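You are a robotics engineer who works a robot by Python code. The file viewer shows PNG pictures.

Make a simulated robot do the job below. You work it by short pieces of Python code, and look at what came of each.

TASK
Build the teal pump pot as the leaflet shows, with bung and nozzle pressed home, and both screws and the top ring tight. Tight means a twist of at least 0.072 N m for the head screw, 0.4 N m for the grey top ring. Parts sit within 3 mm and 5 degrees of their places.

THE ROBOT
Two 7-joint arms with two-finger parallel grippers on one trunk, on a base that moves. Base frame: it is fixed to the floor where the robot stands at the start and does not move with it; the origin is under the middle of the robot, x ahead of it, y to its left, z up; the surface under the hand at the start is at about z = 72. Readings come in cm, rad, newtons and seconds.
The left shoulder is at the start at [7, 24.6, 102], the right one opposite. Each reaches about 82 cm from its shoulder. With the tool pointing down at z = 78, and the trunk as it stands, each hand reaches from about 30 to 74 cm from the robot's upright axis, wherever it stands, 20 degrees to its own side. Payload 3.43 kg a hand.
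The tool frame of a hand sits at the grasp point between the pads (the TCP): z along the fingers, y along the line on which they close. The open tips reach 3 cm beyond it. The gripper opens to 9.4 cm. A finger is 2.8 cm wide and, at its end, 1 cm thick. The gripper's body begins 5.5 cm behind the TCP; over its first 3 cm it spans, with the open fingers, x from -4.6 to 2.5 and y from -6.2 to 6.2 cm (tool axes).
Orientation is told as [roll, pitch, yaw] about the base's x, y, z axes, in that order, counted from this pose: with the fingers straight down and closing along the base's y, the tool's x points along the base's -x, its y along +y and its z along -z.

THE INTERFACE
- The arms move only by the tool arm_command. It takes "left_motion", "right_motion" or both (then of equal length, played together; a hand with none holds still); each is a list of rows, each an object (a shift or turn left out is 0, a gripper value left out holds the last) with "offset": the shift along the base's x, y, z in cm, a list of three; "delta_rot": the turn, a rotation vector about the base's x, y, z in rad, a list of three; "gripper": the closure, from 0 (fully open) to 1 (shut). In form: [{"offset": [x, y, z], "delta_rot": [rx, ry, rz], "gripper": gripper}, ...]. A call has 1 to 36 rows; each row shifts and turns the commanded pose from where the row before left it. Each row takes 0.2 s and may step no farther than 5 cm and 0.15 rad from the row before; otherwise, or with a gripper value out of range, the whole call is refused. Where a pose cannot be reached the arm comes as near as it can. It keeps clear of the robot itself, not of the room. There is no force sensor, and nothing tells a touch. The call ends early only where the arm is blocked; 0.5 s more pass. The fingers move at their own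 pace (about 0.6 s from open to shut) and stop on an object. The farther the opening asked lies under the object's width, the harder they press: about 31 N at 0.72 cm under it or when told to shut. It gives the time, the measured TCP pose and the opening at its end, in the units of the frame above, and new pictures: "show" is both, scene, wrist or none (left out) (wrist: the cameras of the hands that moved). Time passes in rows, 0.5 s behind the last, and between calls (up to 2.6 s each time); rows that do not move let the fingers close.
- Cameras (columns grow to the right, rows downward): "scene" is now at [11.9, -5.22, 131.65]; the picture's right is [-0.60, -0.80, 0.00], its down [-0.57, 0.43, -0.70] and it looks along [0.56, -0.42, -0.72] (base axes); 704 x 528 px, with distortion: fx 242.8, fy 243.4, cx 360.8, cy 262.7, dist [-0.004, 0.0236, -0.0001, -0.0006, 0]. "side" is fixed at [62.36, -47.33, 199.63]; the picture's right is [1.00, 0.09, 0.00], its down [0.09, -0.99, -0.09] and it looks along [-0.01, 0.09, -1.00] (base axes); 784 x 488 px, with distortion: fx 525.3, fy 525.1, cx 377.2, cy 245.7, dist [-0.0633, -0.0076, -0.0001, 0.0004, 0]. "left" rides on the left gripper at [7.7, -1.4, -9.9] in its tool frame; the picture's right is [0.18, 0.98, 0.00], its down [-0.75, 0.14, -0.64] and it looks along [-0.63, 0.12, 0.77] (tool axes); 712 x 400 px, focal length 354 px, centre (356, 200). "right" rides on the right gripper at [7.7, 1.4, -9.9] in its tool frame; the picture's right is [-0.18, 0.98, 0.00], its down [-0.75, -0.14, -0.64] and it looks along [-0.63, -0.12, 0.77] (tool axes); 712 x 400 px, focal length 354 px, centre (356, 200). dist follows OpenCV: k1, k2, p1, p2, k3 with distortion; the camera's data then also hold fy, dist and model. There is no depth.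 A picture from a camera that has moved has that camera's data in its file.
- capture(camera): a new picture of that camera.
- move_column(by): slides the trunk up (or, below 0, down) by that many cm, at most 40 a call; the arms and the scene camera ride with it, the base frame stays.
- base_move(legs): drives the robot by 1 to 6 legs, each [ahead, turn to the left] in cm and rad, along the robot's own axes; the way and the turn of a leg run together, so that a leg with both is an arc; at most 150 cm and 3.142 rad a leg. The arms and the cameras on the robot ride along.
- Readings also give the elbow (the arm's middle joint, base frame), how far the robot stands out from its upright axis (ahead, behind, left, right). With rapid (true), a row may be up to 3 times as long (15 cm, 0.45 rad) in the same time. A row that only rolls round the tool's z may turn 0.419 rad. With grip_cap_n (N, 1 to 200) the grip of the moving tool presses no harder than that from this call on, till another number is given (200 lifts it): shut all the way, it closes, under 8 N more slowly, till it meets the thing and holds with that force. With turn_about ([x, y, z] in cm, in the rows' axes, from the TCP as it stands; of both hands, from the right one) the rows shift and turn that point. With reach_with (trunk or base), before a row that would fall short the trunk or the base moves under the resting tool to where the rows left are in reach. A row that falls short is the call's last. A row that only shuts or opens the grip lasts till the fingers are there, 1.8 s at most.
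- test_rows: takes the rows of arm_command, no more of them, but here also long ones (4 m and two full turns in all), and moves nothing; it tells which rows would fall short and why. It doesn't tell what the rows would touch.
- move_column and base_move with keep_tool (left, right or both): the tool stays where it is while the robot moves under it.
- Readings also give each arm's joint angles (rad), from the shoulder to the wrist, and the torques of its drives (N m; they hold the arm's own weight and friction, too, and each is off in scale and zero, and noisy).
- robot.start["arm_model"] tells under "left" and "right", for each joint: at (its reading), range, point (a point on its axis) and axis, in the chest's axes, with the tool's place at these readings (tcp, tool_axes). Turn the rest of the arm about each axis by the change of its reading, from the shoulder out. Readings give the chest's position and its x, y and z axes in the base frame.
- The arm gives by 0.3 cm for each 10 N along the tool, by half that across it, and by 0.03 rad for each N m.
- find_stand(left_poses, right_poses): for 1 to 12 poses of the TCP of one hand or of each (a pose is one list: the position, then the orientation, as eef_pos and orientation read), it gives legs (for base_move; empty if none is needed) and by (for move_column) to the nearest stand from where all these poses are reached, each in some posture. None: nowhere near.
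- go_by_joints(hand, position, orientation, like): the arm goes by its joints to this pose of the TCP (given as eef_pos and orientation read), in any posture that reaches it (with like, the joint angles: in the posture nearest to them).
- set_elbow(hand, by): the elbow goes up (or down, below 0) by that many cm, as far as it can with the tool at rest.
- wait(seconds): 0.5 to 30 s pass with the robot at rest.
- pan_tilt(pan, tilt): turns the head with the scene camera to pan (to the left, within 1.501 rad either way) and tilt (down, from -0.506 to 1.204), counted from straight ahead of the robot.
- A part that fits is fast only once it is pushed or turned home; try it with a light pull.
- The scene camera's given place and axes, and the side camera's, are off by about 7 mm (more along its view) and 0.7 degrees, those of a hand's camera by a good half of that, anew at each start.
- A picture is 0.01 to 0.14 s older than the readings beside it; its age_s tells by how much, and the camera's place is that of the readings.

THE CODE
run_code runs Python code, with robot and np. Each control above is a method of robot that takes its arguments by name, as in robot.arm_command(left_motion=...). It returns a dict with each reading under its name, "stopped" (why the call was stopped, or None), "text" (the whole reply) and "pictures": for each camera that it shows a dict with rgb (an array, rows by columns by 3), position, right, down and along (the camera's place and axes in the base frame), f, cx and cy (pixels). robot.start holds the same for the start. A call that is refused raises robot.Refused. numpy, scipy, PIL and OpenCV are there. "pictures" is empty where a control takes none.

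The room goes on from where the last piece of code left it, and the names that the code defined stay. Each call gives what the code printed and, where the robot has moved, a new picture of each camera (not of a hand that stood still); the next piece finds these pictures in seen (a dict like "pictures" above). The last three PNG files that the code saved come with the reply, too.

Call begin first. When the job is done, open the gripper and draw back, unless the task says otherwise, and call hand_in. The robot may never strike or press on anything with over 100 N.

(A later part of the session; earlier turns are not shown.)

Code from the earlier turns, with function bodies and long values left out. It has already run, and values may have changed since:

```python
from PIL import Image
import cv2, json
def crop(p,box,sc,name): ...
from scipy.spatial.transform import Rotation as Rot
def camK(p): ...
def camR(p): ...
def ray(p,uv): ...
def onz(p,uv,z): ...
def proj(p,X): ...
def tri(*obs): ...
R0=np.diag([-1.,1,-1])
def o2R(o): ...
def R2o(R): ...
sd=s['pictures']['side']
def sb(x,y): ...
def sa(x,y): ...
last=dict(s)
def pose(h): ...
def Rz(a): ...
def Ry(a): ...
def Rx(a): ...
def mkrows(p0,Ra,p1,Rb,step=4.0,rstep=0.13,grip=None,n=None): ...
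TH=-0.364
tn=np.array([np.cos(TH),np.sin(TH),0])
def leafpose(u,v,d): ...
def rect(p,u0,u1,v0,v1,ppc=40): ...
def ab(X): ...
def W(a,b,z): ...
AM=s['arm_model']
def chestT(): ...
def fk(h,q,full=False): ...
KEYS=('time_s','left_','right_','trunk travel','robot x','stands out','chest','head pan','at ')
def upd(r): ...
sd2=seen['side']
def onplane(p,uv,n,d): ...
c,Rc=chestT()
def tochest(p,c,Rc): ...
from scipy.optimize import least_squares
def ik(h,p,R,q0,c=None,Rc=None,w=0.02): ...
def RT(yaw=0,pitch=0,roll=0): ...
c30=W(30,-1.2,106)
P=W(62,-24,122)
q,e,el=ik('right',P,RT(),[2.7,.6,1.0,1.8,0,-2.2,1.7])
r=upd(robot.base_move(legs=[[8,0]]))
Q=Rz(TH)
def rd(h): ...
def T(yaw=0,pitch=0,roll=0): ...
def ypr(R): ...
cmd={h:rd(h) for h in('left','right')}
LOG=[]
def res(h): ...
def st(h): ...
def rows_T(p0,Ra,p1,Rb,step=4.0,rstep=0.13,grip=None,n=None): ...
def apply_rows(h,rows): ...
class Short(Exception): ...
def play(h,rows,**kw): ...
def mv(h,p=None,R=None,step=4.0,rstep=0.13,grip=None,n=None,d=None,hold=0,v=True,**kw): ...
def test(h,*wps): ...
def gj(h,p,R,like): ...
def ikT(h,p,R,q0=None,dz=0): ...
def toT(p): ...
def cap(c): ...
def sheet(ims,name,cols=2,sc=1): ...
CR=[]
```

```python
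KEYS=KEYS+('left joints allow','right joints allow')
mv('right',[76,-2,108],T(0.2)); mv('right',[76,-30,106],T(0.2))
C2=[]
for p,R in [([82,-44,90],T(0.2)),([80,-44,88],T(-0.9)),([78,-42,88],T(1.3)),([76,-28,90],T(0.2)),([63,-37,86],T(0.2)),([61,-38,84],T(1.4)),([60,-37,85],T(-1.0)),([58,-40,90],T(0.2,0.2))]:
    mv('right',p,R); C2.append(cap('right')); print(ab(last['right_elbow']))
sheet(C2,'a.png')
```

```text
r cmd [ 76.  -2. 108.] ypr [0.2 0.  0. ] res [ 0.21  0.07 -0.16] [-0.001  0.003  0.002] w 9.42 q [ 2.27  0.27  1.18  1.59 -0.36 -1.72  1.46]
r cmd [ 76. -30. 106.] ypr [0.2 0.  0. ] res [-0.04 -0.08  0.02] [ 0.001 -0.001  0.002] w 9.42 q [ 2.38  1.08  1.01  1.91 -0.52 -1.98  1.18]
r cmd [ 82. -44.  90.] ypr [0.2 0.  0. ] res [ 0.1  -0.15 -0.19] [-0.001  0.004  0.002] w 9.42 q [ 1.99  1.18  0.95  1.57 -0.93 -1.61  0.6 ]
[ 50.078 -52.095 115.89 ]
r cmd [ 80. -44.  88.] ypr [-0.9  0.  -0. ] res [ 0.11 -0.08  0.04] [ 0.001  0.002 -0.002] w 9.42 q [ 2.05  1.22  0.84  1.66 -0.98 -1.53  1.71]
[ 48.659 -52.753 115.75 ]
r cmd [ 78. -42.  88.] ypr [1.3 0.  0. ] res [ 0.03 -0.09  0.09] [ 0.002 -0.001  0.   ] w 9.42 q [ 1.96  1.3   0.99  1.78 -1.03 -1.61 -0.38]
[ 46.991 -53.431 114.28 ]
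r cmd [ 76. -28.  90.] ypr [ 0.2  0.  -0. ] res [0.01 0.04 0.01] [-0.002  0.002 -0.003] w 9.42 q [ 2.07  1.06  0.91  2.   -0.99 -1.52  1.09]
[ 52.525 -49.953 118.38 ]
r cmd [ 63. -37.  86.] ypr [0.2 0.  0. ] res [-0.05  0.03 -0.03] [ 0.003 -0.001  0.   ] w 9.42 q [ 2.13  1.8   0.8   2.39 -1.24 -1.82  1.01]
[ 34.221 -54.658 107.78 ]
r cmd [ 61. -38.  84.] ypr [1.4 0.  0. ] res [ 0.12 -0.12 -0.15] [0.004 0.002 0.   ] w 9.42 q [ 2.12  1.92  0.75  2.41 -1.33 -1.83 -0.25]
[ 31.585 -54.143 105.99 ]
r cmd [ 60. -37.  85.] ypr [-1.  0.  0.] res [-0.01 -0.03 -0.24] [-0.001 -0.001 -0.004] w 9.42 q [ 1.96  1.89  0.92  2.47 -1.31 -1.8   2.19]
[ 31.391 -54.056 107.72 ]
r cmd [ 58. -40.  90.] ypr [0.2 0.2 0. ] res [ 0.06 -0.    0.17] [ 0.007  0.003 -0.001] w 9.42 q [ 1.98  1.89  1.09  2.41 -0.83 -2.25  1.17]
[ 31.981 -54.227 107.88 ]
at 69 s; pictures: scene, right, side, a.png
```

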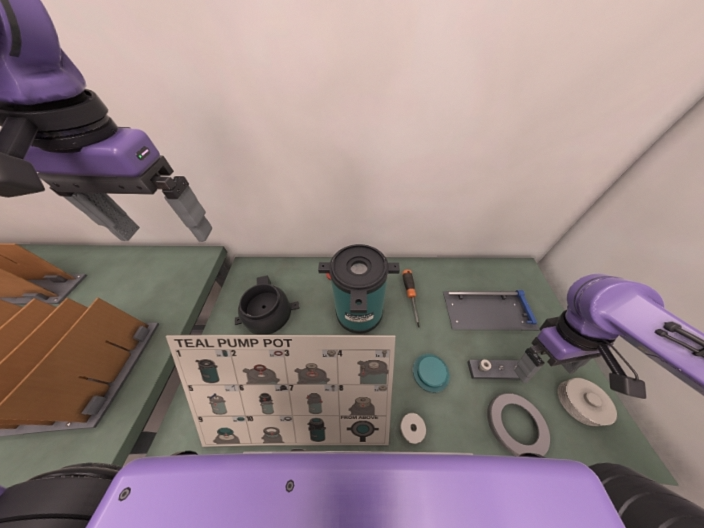

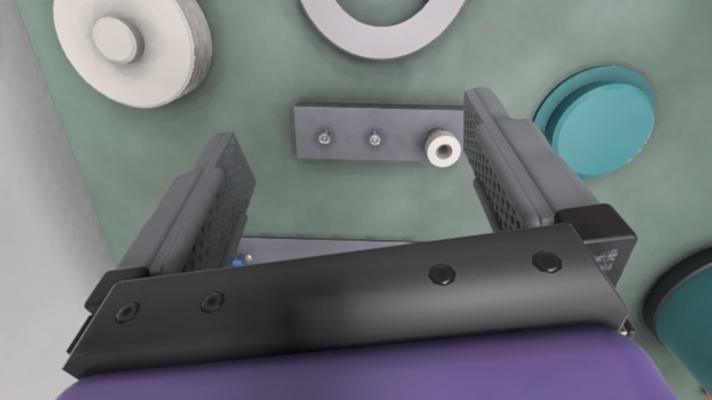

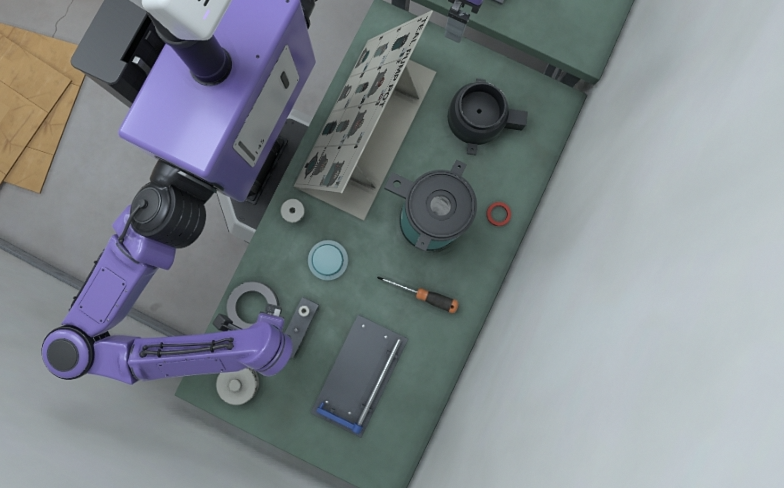

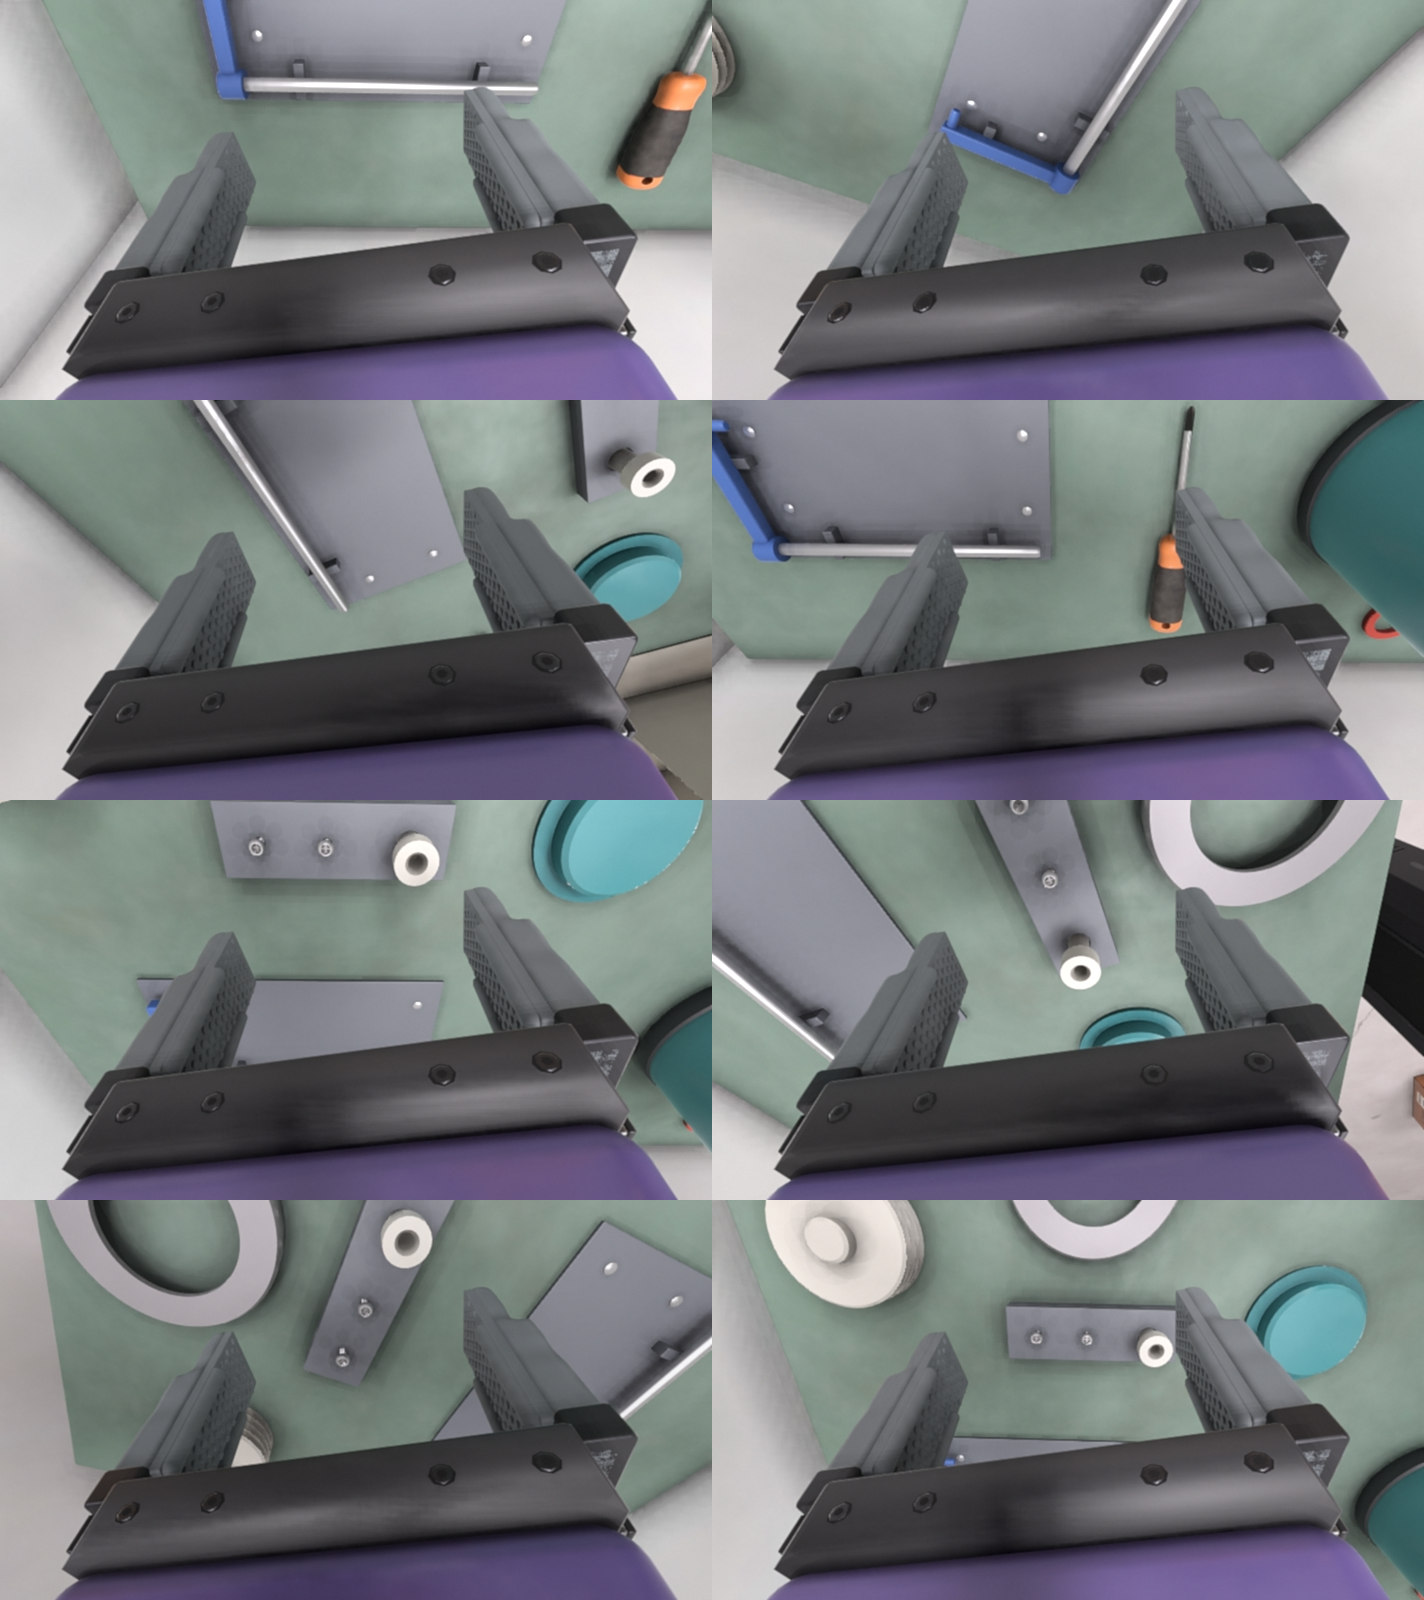

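```python
from scipy import ndimage as ndi
def gray(p): return cv2.cvtColor(p['rgb'],cv2.COLOR_RGB2GRAY).astype('f4')
def blob(p,uv,r,sign):
    g=gray(p)*sign; u,v=uv
    for it in range(4):
        Y,X=np.mgrid[int(v)-r-3:int(v)+r+5,int(u)-r-3:int(u)+r+5]
        ok=(Y>=0)&(Y<g.shape[0])&(X>=0)&(X<g.shape[1]); G=g[np.clip(Y,0,g.shape[0]-1),np.clip(X,0,g.shape[1]-1)]
        d=np.hypot(X-u,Y-v); bg=np.median(G[(d>r)&(d<r+2.5)]); pk=np.percentile(G[d<r],90)
        w=np.clip((G-bg)/(pk-bg),0.3,0.7)-0.3; w*=(d<r+0.5)*ok
        u,v=(w*X).sum()/w.sum(),(w*Y).sum()/w.sum()
    return np.array([u,v])
def sxy(x,y): return (int(y//400)*2+int(x//712)),(x%712,y%400)
OB=[]
def add(L,name,pts,r,sign):
    for x,y in pts:
        k,uv=sxy(x,y); OB.append((L[k],name,blob(L[k],uv,r,sign)))
add(CR,'hR',[(250,82),(921,22),(335,984),(1049,981),(163,1322)],7,-1)
add(CR,'hL',[(475,85),(1137,188),(363,610),(448,1291)],6,-1)
add(CR,'hH',[(602,18),(381,624),(1339,507),(1352,1252)],7,-1)
add(CR,'t1',[(841,465),(988,988),(777,1205)],5,1)
add(CR,'t2',[(853,514),(1024,999),(803,1265)],5,1)
add(C2,'t1',[(434,553),(1022,435),(418,1005),(610,1268)],7,1)
add(C2,'t2',[(527,40),(371,578),(1027,510),(677,1301)],7,1)
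add(C2,'t3',[(257,36),(1042,136),(790,509)],7,1)
add(C2,'t4',[(971,104),(751,431)],7,1)
add(C2,'s1',[(325,848),(1050,879),(365,1310),(1087,1339)],9,1)
add(C2,'s2',[(257,848),(343,1361),(1036,1338)],9,1)
def circ_edges(p,c,r,pol,w=5,n=120,arc=None,ch=None,ax=None):
    # pol=+1: brighter outside; -1: brighter inside; 0 any
    g=cv2.GaussianBlur(gray(p) if ch is None else ch.astype('f4'),(0,0),0.7)
    th=np.linspace(0,2*np.pi,n,endpoint=False) if arc is None else np.linspace(arc[0],arc[1],n)
    e1,e2=(np.array([1.,0,0]),np.array([0,1.,0])) if ax is None else ax
    D=np.cos(th)[:,None]*e1+np.sin(th)[:,None]*e2
    u=proj(p,np.array(c)+r*D); Tg=-np.sin(th)[:,None]*e1+np.cos(th)[:,None]*e2
    t=proj(p,np.array(c)+r*D+0.01*Tg)-u; nn=np.c_[t[:,1],-t[:,0]]; nn/=np.linalg.norm(nn,axis=1,keepdims=True)
    o=proj(p,np.array(c)+(r+.01)*D)-u; nn*=np.sign((nn*o).sum(1))[:,None]
    ss=np.arange(-w,w+.01,.1); S=u[:,None]+nn[:,None]*ss[None,:,None]
    I=ndi.map_coordinates(g,[S[...,1],S[...,0]],order=3,mode='nearest'); dI=np.gradient(I,axis=1)*10
    dI=np.abs(dI) if pol==0 else dI*pol
    k=dI.argmax(1); E=S[np.arange(n),k]; m=dI.max(1)
    ok=(k>1)&(k<len(ss)-2)&(E[:,0]>1)&(E[:,1]>1)&(E[:,0]<g.shape[1]-2)&(E[:,1]<g.shape[0]-2)
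    return E[ok],m[ok]
def fitcirc(p,c,r,pol,w=5,fixr=False,it=2,arc=None,ch=None,thr=0.3):
    c=np.array(c,float)
    for i in range(it):
        E,m=circ_edges(p,c,r,pol,w if i==0 else min(w,2.5),arc=arc,ch=ch); E=E[m>thr*np.percentile(m,80)]
        X=onz(p,E,c[2])[:,:2]
        f=lambda x:np.hypot(*(X-x[:2]).T)-(r if fixr else x[2])
        o=least_squares(f,[c[0],c[1],r],loss='cauchy',f_scale=0.03); c[:2]=o.x[:2]
        if not fixr:r=o.x[2]
    return c,r,np.median(np.abs(o.fun)),len(X)
nzp=[(653,476),(416,862),(1080,972),(407,1241),(1155,1350)]
NZ,e=tri(*[(C2[sxy(*q)[0]],sxy(*q)[1]) for q in nzp]); print(NZ,e)
for q in nzp:
    k,uv=sxy(*q); c,r,e,n=fitcirc(C2[k],onz(C2[k],uv,NZ[2]),0.55,1,w=5); print(c,r,e,n); OB.append((C2[k],'nz',proj(C2[k],c)))
pcp=[(363,78),(1049,105),(343,502),(1085,555),(428,898),(1100,862),(316,1293),(1077,1350)]
PC,e=tri(*[(CR[sxy(*q)[0]],sxy(*q)[1]) for q in pcp]); print(PC,e)
for n in sorted(set(o[1] for o in OB)): print(n,*tri(*[(o[0],o[2]) for o in OB if o[1]==n]))
crop(CR[7],(200,0,520,250),4,'a.png')
```

```text
[ 61.657 -33.763  76.378] [array([ 1.7, -1.5]), array([2.6, 1.9]), array([ 3.1, -5.2]), array([2.1, 1.8]), array([1.7, 2.3])]
[ 61.771 -33.572  76.378] 0.5840803883290835 0.007249965884934539 120
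[ 61.653 -33.889  76.378] 0.5948511362026849 0.00486257172250365 120
[ 61.977 -33.396  76.378] 0.5893225783038584 0.005442966837615526 120
[ 61.542 -33.811  76.378] 0.6093470870756516 0.002606967478744504 120
[ 61.604 -33.842  76.378] 0.5816674691870249 0.007795382747323165 120
[79.089 -1.247 93.611] [array([ 3.6, -0.9]), array([0.9, 4.9]), array([ 4.2, -4.3]), array([ 2.2, -1.2]), array([-0.6,  0.2]), array([4.4, 5.9]), array([-3.8,  1.1]), array([ 0. , -2.5])]
hH [78.562 27.321 75.64 ] [array([1.6, 1.7]), array([ 2.2, -2.4]), array([0.5, 0.8]), array([-0.4,  1.6])]
hL [79.183  7.41  94.895] [array([2.9, 1.6]), array([0.7, 0.6]), array([ 2.3, -2.3]), array([-3. ,  1.7])]
hR [78.868 -9.937 95.229] [array([ 3.3, -2.1]), array([ 3. , -2.9]), array([0.8, 0.5]), array([3. , 4.5]), array([-3.1, -0.6])]
nz [ 61.697 -33.76   76.506] [array([ 2.9, -2.5]), array([2.6, 1.7]), array([ 2.5, -4.8]), array([3.6, 1. ]), array([1.3, 1.8])]
s1 [ 61.575 -38.811  74.415] [array([1.7, 1.1]), array([ 4.3, -5. ]), array([1.9, 2.2]), array([1.3, 1.3])]
s2 [ 61.59  -43.011  74.014] [array([ 0.1, -0.8]), array([1.2, 1.1]), array([ 0.2, -0.9])]
t1 [ 75.503 -31.434  72.039] [array([ 2. , -2.5]), array([3.3, 1.7]), array([ 0.2, -2.1]), array([ 3.2, -2.2]), array([-0.6, -0.8]), array([1. , 1.2]), array([1. , 4.6])]
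t2 [ 81.514 -31.432  72.083] [array([ 1.6, -2.2]), array([3.2, 2.2]), array([ 0.4, -1.6]), array([ 0.7, -1.5]), array([ 2.4, -1.9]), array([ 0.4, -0.6]), array([2.2, 4.5])]
t3 [ 81.449 -51.115  72.347] [array([ 0.4, -1.9]), array([0.8, 1.4]), array([0.4, 0.2])]
t4 [ 75.392 -50.792  72.668] [array([ 0.2, -0.1]), array([-0.4, -0.1])]
at 69 s; pictures: a.png
```

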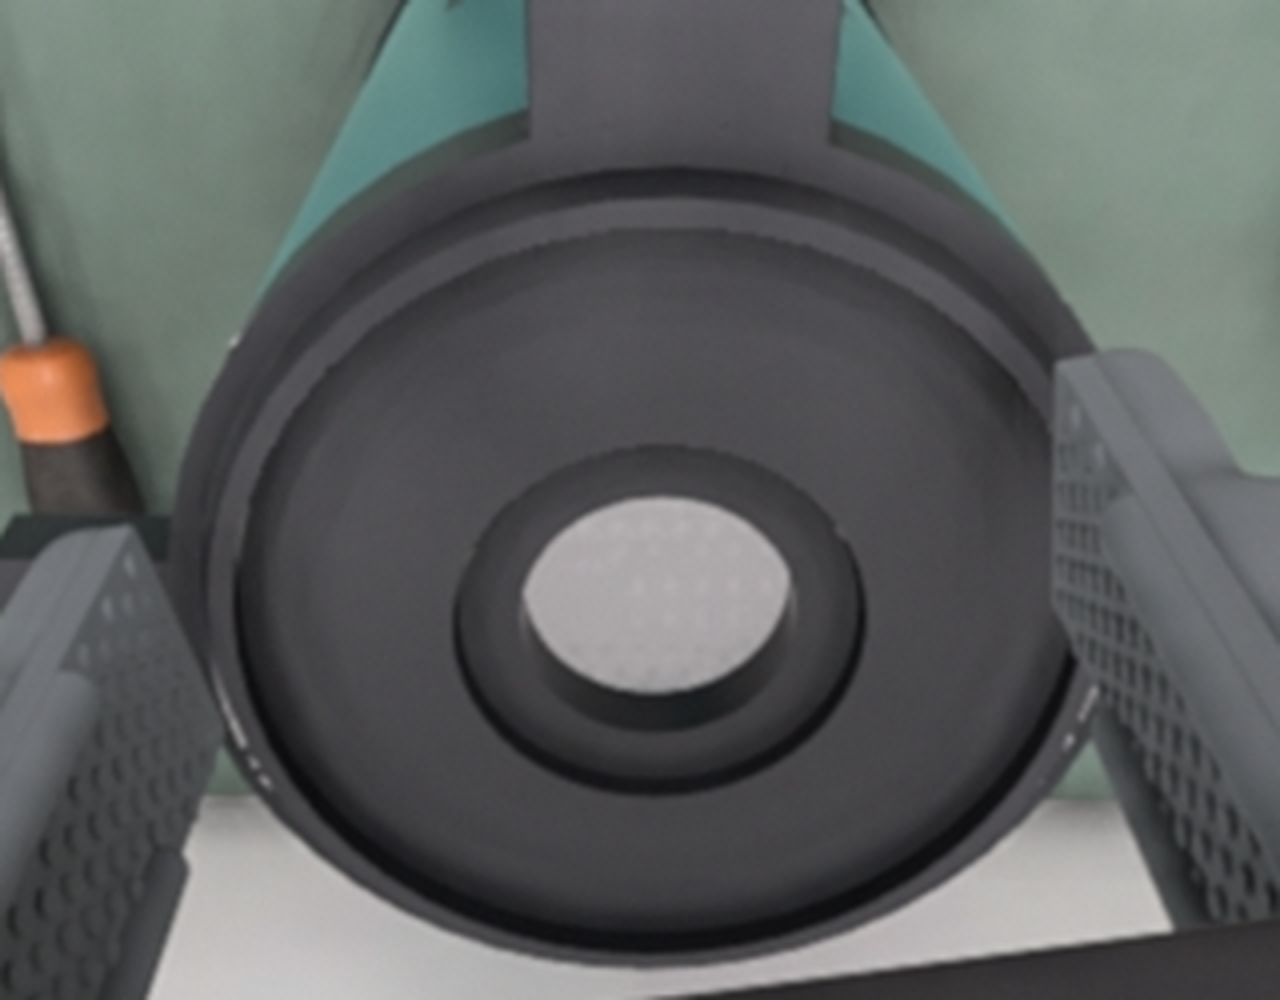

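```python
def nominal(views):
    ts=[];Rs=[]
    for p in views:
        t,R=p['rd']; ts.append(R.T@(p['position']-t)); Rs.append(R.T@camR(p))
    print('nom spread',np.std(ts,0),np.std([Rot.from_matrix(r@Rs[0].T).as_rotvec() for r in Rs],0))
    return np.mean(ts,0),Rot.from_matrix(Rs).mean().as_matrix()
NOM={'right':nominal(CR+C2)}; print(NOM)
def withpose(p,tp,Rt,mt,mR):
    q=dict(p); q['position']=tp+Rt@mt; M=Rt@mR; q['right'],q['down'],q['along']=M[:,0],M[:,1],M[:,2]; return q
def blend(p,al,be=None):
    be=al if be is None else be
    (a,A),(b,B)=p['cmd'],p['rd']
    return a+al*(b-a),Rot.from_rotvec(be*Rot.from_matrix(B@A.T).as_rotvec()).as_matrix()@A
def BA(OB,h,al,be=None,ret=False):
    names=sorted(set(o[1] for o in OB)); X0=[tri(*[(o[0],o[2]) for o in OB if o[1]==n])[0] for n in names]
    ps={id(o[0]):blend(o[0],al,be) for o in OB}
    def f(x):
        mt=NOM[h][0]+x[:3]; mR=Rot.from_rotvec(x[3:6]).as_matrix()@NOM[h][1]; X=x[6:].reshape(-1,3); r=[]
        for p,n,uv in OB:
            tp,Rt=ps[id(p)]; c=(Rt@mR).T@(X[names.index(n)]-tp-Rt@mt); r+=list(p['f']*c[:2]/c[2]+[p['cx'],p['cy']]-uv)
        return np.r_[r,x[:3]/0.6,x[3:6]/0.015]
    o=least_squares(f,np.r_[np.zeros(6),np.ravel(X0)],loss='soft_l1',f_scale=1.0)
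    print(al,be,'rms',np.sqrt(np.mean(o.fun[:-6]**2)),o.x[:6])
    if ret: return (NOM[h][0]+o.x[:3],Rot.from_rotvec(o.x[3:6]).as_matrix()@NOM[h][1]),dict(zip(names,o.x[6:].reshape(-1,3))),o
for al,be in[(0,0),(.5,.5),(1,1),(0,1),(1,0),(.5,0),(0,.5),(.25,.25)]: BA(OB,'right',al,be)
```

```text
nom spread [0.094 0.085 0.089] [0.001 0.001 0.001]
{'right': (array([ 7.671,  1.423, -9.906]), array([[-0.183, -0.753, -0.631],
       [ 0.983, -0.14 , -0.118],
       [ 0.   , -0.642,  0.766]]))}
0 0 rms 0.9495706722813856 [ 0.257  0.178 -0.264 -0.01  -0.01   0.004]
0.5 0.5 rms 0.6570482446027601 [ 0.125  0.171 -0.379 -0.01  -0.005  0.002]
1 1 rms 0.7114892299523169 [-0.031  0.185 -0.583 -0.009  0.001  0.   ]
0 1 rms 0.709659869129388 [ 0.241  0.176 -0.338 -0.008 -0.009  0.001]
1 0 rms 0.9734772661326117 [-0.006  0.166 -0.466 -0.011 -0.     0.002]
0.5 0 rms 0.8571317871809128 [ 0.123  0.169 -0.336 -0.01  -0.005  0.003]
0 0.5 rms 0.7778238588690133 [ 0.26   0.172 -0.286 -0.009 -0.01   0.002]
0.25 0.25 rms 0.771398587893002 [ 0.196  0.172 -0.31  -0.01  -0.008  0.003]
at 69 s; pictures: none, as the robot has not moved
```

```python
def blend(p,al,be=None):
    h=p['cam']
    (a,A),(b,B)=p['cmd'],p['rd']
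    p0=p.get('raw',p)
    C=camR(p0)@NOM[h][1].T; c=p0['position']-C@NOM[h][0]
    rv=lambda M:Rot.from_matrix(M@A.T).as_rotvec()
    return a+al[0]*(b-a)+al[1]*(c-a),Rot.from_rotvec(be[0]*rv(B)+be[1]*rv(C)).as_matrix()@A
for al,be in[((0,1),(0,1)),((.5,.5),(.5,.5)),((.33,.33),(.4,.4)),((.33,.33),(.8,0)),((.5,0),(.8,0)),((0,.5),(0,.8))]: BA(OB,'right',al,be)
mv('right',[62,-36,100],T(0.2))
CL=[]
for p,R in [([78,4,112],T(-0.2)),([77,2,106],T(-0.9)),([78,2,106],T(-1.6)),([76,0,106],T(-0.2,0.25)),([75,3,106],T(0.6)),([77,1,106],T(1.0)),([80,14,106],T(-0.2,0,-0.1)),([78,26,104],T(-0.2))]:
    mv('left',p,R); CL.append(cap('left'))
sheet(CL,'a.png')
```

```text
(0, 1) (0, 1) rms 0.8612866193070956 [-0.138  0.075 -0.678 -0.008  0.004 -0.002]
(0.5, 0.5) (0.5, 0.5) rms 0.5110319990372991 [-0.087  0.127 -0.603 -0.009  0.002 -0.001]
(0.33, 0.33) (0.4, 0.4) rms 0.42790641225918036 [ 0.027  0.14  -0.495 -0.009 -0.002  0.   ]
(0.33, 0.33) (0.8, 0) rms 0.43220851480815736 [ 0.028  0.133 -0.463 -0.009 -0.002  0.   ]
(0.5, 0) (0.8, 0) rms 0.5838092880160702 [ 0.116  0.176 -0.42  -0.009 -0.005  0.001]
(0, 0.5) (0, 0.8) rms 0.5090466830967665 [ 0.047  0.116 -0.481 -0.009 -0.003 -0.   ]
r cmd [ 62. -36. 100.] ypr [0.2 0.  0. ] res [ 0.05  0.09 -0.01] [-0.002  0.005  0.006] w 9.42 q [ 2.09  1.73  1.35  2.42 -0.56 -2.3   1.36]
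l cmd [ 78.   4. 112.] ypr [-0.2  0.   0. ] res [-0.09  0.3   0.04] [ 0.     0.001 -0.001] w 9.4 q [ 2.3   0.39  1.22  1.55 -0.3  -1.9   1.45]
l cmd [ 77.   2. 106.] ypr [-0.9  0.   0. ] res [ 0.32 -0.13  0.02] [ 0.     0.004 -0.001] w 9.4 q [ 2.04  0.41  1.39  1.64 -0.52 -1.9   0.9 ]
l cmd [ 78.   2. 106.] ypr [-1.6  0.   0. ] res [ 0.3   0.06 -0.06] [ 0.     0.002 -0.003] w 9.4 q [ 1.91  0.41  1.54  1.6  -0.57 -2.05  0.29]
l cmd [ 76.   0. 106.] ypr [-0.2   0.25  0.  ] res [ 0.42 -0.07 -0.14] [-0.001  0.003  0.005] w 9.4 q [ 2.18  0.2   1.13  1.42 -0.11 -1.94  1.45]
l cmd [ 75.   3. 106.] ypr [ 0.6 -0.  -0. ] res [ 0.26  0.11 -0.02] [-0.002 -0.003 -0.001] w 9.4 q [ 2.47  0.31  0.94  1.74 -0.31 -1.49  2.05]
l cmd [ 77.   1. 106.] ypr [1. 0. 0.] res [ 0.29 -0.01 -0.03] [0.001 0.003 0.004] w 9.4 q [ 2.48  0.17  0.87  1.61 -0.2  -1.48  2.36]
l cmd [ 80.  14. 106.] ypr [-0.2  0.  -0.1] res [ 0.48  0.2  -0.27] [-0.002  0.004 -0.006] w 9.4 q [ 2.27  0.68  1.05  1.7  -0.45 -1.7   1.16]
l cmd [ 78.  26. 104.] ypr [-0.2  0.   0. ] res [ 0.22 -0.05 -0.06] [-0.    -0.001 -0.003] w 9.4 q [ 2.36  0.99  0.94  1.85 -0.58 -1.84  1.1 ]
at 85 s; pictures: scene, right, left, side, a.png
```

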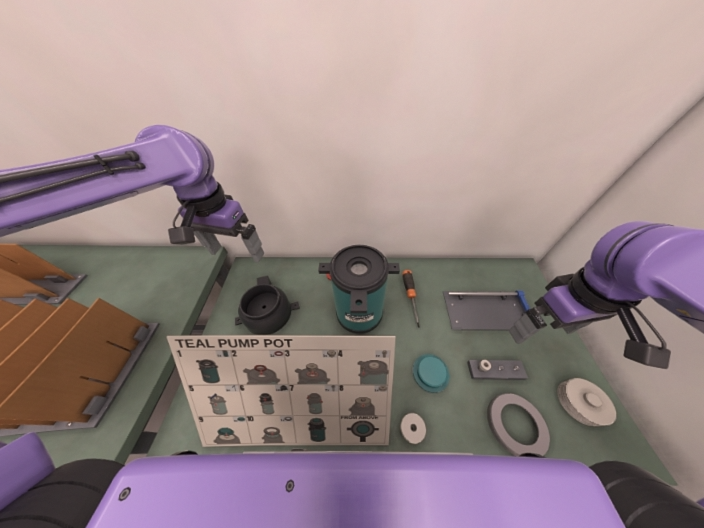

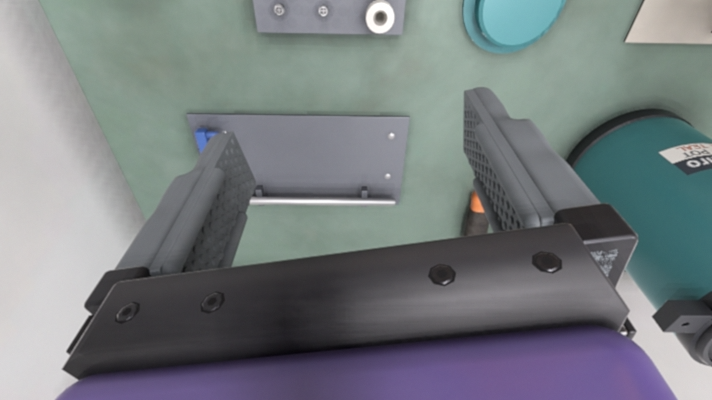

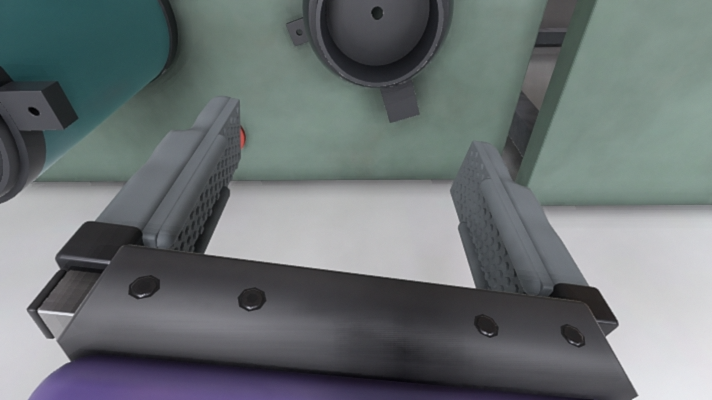

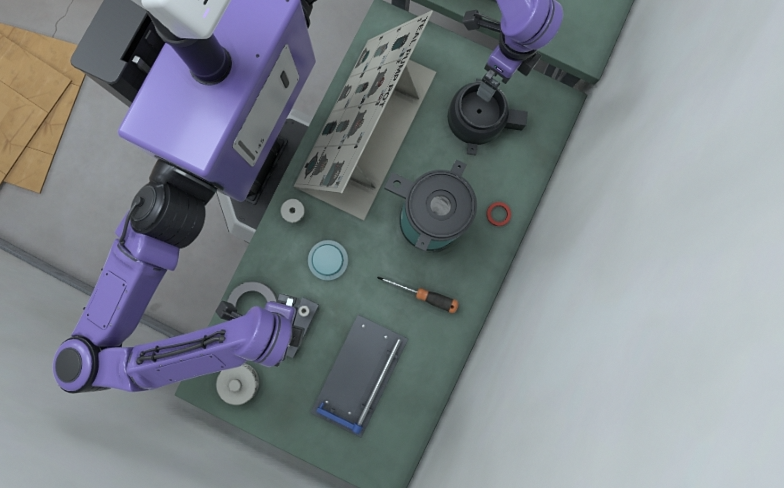

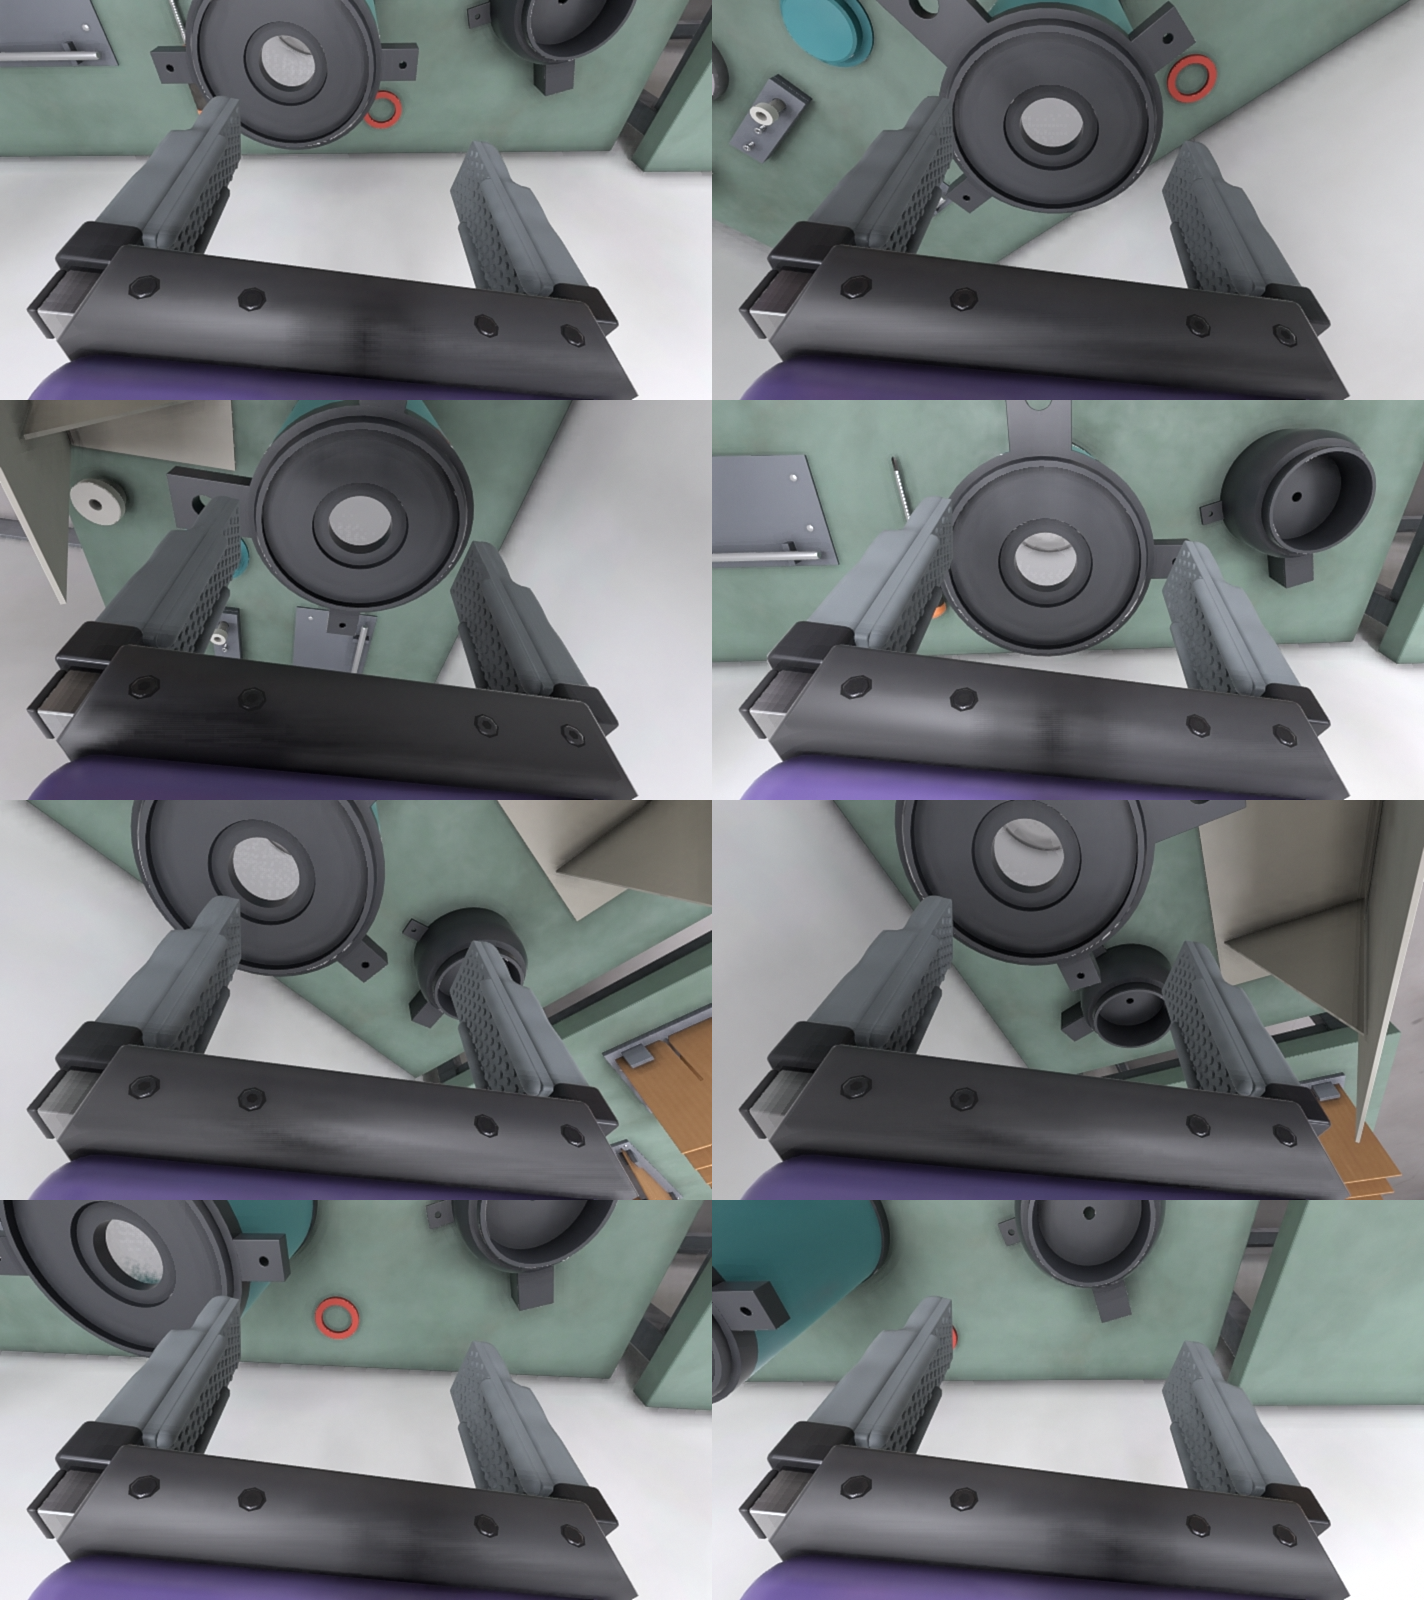

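```python
NOM['left']=nominal(CL); print(NOM['left'])
def recenter(h,views):
    d=np.mean([blend(p,(.5,.5),(.5,.5))[0]-p['cmd'][0] for p in views],0)
    rv=np.mean([Rot.from_matrix(blend(p,(.5,.5),(.5,.5))[1]@p['cmd'][1].T).as_rotvec() for p in views],0)
    print(h,'cmd offset',d,rv)
    for p in views: p['cmd']=(p['cmd'][0]+d,p['cmd'][1])
    cmd[h]=(cmd[h][0]+d,cmd[h][1])
recenter('right',CR+C2); recenter('left',CL)
add(CL,'hR',[(170,68),(966,198),(342,624)],6,-1)
add(CL,'hL',[(402,64),(1168,38),(365,964),(1080,975),(263,1260),(745,1310)],7,-1)
add(CL,'hH',[(1296,496),(1130,1000),(1089,1213)],7,-1)
add(CL,'t1',[(793,477),(310,617)],4,1)
add(CL,'t2',[(86,27),(810,527)],5,1)
for k,uv in[(0,(383,108)),(1,(480,77)),(6,(337,118))]:
    g=CL[k]['rgb'].astype(float); ch=g[...,0]-g[...,1]
    c,r,e,n=fitcirc(CL[k],onz(CL[k],uv,72.5),2.6,-1,w=5,ch=ch); print('seal',c,r,e,n); OB.append((CL[k],'seal',proj(CL[k],c)))
AL=((.35,.35),(.45,.35))
def BA2(OB):
    names=sorted(set(o[1] for o in OB)); X0=[tri(*[(o[0],o[2]) for o in OB if o[1]==n])[0] for n in names]
    ps={id(o[0]):blend(o[0],*AL) for o in OB}
    def M(x): return {h:(NOM[h][0]+x[i*6:i*6+3],Rot.from_rotvec(x[i*6+3:i*6+6]).as_matrix()@NOM[h][1]) for i,h in enumerate(('left','right'))}
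    def f(x):
        m=M(x); X=x[12:].reshape(-1,3); r=[]
        for p,n,uv in OB:
            mt,mR=m[p['cam']]; tp,Rt=ps[id(p)]; c=(Rt@mR).T@(X[names.index(n)]-tp-Rt@mt); r+=list(p['f']*c[:2]/c[2]+[p['cx'],p['cy']]-uv)
        return np.r_[r,x[:12]/np.array([.5]*3+[.012]*3+[.5]*3+[.012]*3)*0.7]
    o=least_squares(f,np.r_[np.zeros(12),np.ravel(X0)],loss='soft_l1',f_scale=1.0)
    sdv=np.sqrt(np.diag(np.linalg.inv(o.jac.T@o.jac)))*0.7
    print('rms',np.sqrt(np.mean(o.fun[:-12]**2)),o.x[:12],sdv[:12])
    return M(o.x),dict(zip(names,o.x[12:].reshape(-1,3)))
MNT,PT=BA2(OB)
for k,v in PT.items(): print(k,v)
def cal(p):
    raw=p.get('raw',p); tp,Rt=blend(p,*AL); q=withpose(p,tp,Rt,*MNT[p['cam']]); q['raw']=raw; q['tp']=tp; q['tR']=Rt; return q
cap0=cap
def cap(c):
    q=cap0(c); return cal(q) if c in cmd else q
CRc=[cal(p) for p in CR]; CLc=[cal(p) for p in CL]; C2c=[cal(p) for p in C2]
def ortho(p,c,half,ppc=40,name=None,grid=True):
    # top view on plane z=c[2]; up = +a, left = +b
    A,B=np.meshgrid(c[0]+np.arange(half,-half,-1/ppc),c[1]+np.arange(half,-half,-1/ppc),indexing='ij')
    u=proj(p,np.stack([A,B,A*0+c[2]],-1).reshape(-1,3)).reshape(A.shape+(2,)).astype('f4')
    return cv2.remap(p['rgb'],u[...,0],u[...,1],cv2.INTER_CUBIC)
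pc=(PT['hL']+PT['hR'])/2; print(pc)
def gam(im,g=0.6): return (255*(im/255.)**g).astype('u1')
sheet([gam(ortho(p,pc,13,28)) for p in(CRc[2],CRc[3],CLc[1],CLc[3])],'a.png')
```

```text
nom spread [0.085 0.108 0.065] [0.001 0.001 0.001]
(array([ 7.799, -1.503, -9.975]), array([[ 0.184, -0.754, -0.631],
       [ 0.983,  0.142,  0.118],
       [ 0.   , -0.642,  0.767]]))
right cmd offset [ 0.086 -0.04  -0.038] [ 0.001  0.001 -0.001]
left cmd offset [ 0.269  0.057 -0.063] [-0.001  0.002 -0.001]
seal [93.612  7.725 72.5  ] 2.9869103744718704 0.012422288934655246 91
seal [93.927  7.645 72.5  ] 3.0012121948955137 0.019387148654821384 120
seal [93.785  7.939 72.5  ] 2.9903922949228563 0.020950639949651295 120
rms 0.4931540773414138 [ 0.2    0.125 -0.014  0.006 -0.002 -0.002 -0.009  0.112 -0.489 -0.01  -0.    -0.001] [0.057 0.058 0.106 0.002 0.002 0.002 0.05  0.035 0.095 0.001 0.002 0.001]
hH [78.356 27.837 76.168]
hL [78.985  7.653 95.426]
hR [79.015 -9.755 95.395]
nz [ 61.625 -33.577  77.201]
s1 [ 61.625 -38.544  74.824]
s2 [ 61.641 -42.596  74.725]
seal [94.02   7.724 71.808]
t1 [ 75.598 -31.028  72.397]
t2 [ 81.614 -31.051  72.444]
t3 [ 81.644 -50.939  72.431]
t4 [ 75.638 -51.03   72.197]
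[79.    -1.051 95.41 ]
at 85 s; pictures: a.png
```

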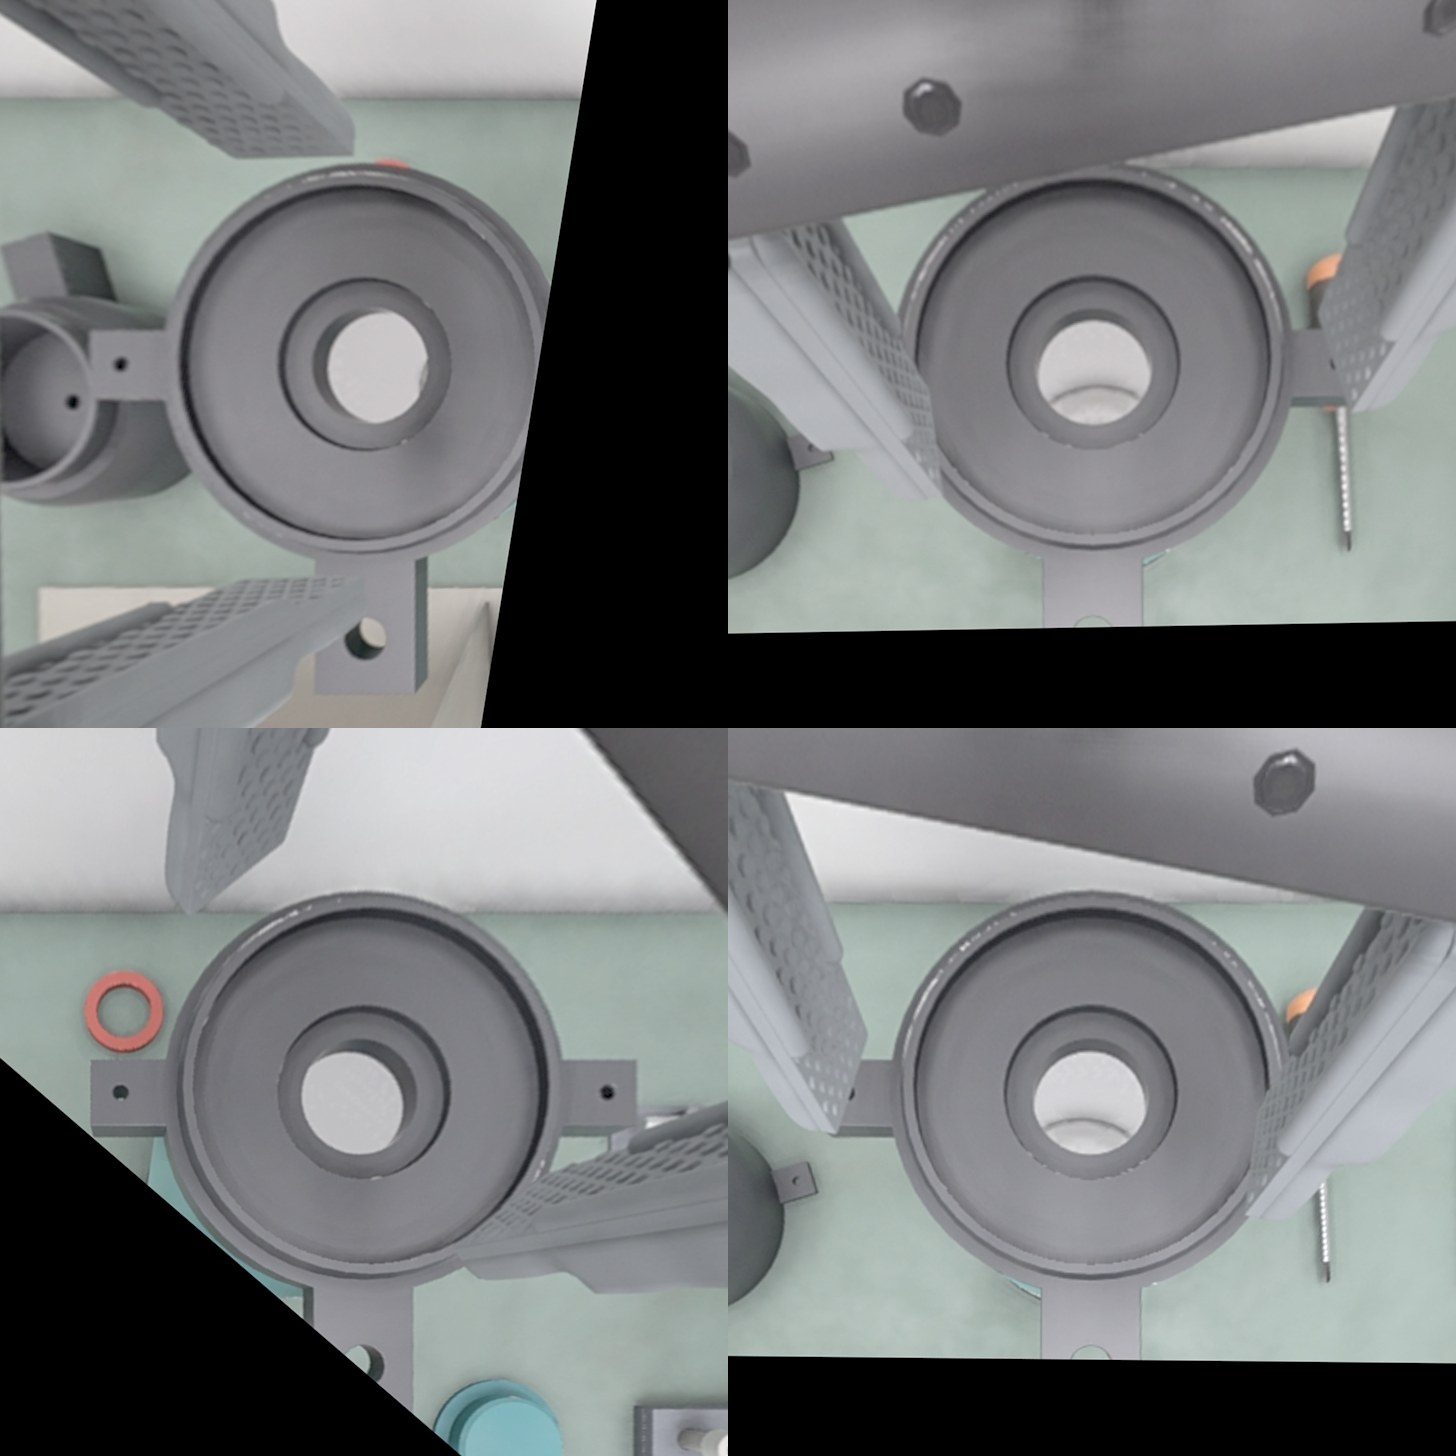

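```python
def zoom(p,box,sc,name=None,g=1,step=20):
    x0,y0,x1,y1=box; im=p['rgb'][y0:y1,x0:x1]
    im=cv2.resize(gam(im,g),None,fx=sc,fy=sc,interpolation=cv2.INTER_CUBIC)
    for x in range(-(-x0//step)*step,x1,step):
        X=int((x-x0+.5)*sc-.5); cv2.line(im,(X,0),(X,8),(255,255,0),1); cv2.putText(im,str(x),(X+2,20),0,.4,(255,255,0),1)
    for y in range(-(-y0//step)*step,y1,step):
        Y=int((y-y0+.5)*sc-.5); cv2.line(im,(0,Y),(8,Y),(255,255,0),1); cv2.putText(im,str(y),(10,Y+4),0,.4,(255,255,0),1)
    if name: Image.fromarray(im).save(name)
    return im
def tool(p,X): return (np.array(X)-p['tp'])@p['tR']
def ontool(p,uv,axis,val):
    n=p['tR'][:,axis]; return tool(p,onplane(p,uv,n,n@p['tp']+val))
for p,pts in[(CRc[7],[((465,91),4.7),((464,148),4.7),((233,133),-4.7),((255,182),-4.7)]),(CLc[7],[((239,98),-4.7),((241,155),-4.7),((473,141),4.7),((451,190),4.7)])]:
    for uv,y in pts: print(p['cam'],uv,ontool(p,uv,1,y))
H=[]
for p,R in [([80,27,96],T(-0.2,0.15)),([80,27,92],T(-1.3)),([79,28,92],T(1.0)),([84,19,91],T(-0.9))]:
    mv('left',p,R); H.append(cap('left')); print(ab(last['left_elbow']))
sheet([gam(h['rgb']) for h in H],'a.png')
```

```text
right (465, 91) [1.582 4.7   2.423]
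right (464, 148) [-0.982  4.7    2.47 ]
right (233, 133) [ 1.392 -4.7    2.73 ]
right (255, 182) [-1.16  -4.7    2.678]
left (239, 98) [ 1.704 -4.7    2.538]
left (241, 155) [-0.913 -4.7    2.639]
left (473, 141) [1.48  4.7   2.832]
left (451, 190) [-1.106  4.7    2.777]
l cmd [80. 27. 96.] ypr [-0.2   0.15 -0.  ] res [-0.04 -0.21  0.01] [ 0.001  0.002 -0.   ] w 9.4 q [ 2.16  0.89  0.9   1.71 -0.62 -1.78  1.  ]
[ 55.025  44.185 121.75 ]
l cmd [80. 27. 92.] ypr [-1.3  0.   0. ] res [-0.04 -0.15  0.16] [0.004 0.001 0.003] w 9.4 q [ 1.95  1.04  1.09  1.84 -0.93 -1.66 -0.06]
[ 53.578  46.747 116.87 ]
l cmd [79. 28. 92.] ypr [1. 0. 0.] res [ 0.11 -0.01  0.08] [-0.001  0.003  0.001] w 9.4 q [ 2.23  0.98  0.75  1.87 -0.87 -1.48  2.13]
[ 52.754  46.102 121.04 ]
l cmd [84. 19. 91.] ypr [-0.9  0.   0. ] res [ 0.02 -0.06 -0.07] [ 0.     0.001 -0.007] w 9.4 q [ 1.87  0.74  1.13  1.64 -0.89 -1.58  0.39]
[ 60.194  40.728 117.5  ]
at 96 s; pictures: scene, left, side, a.png
```

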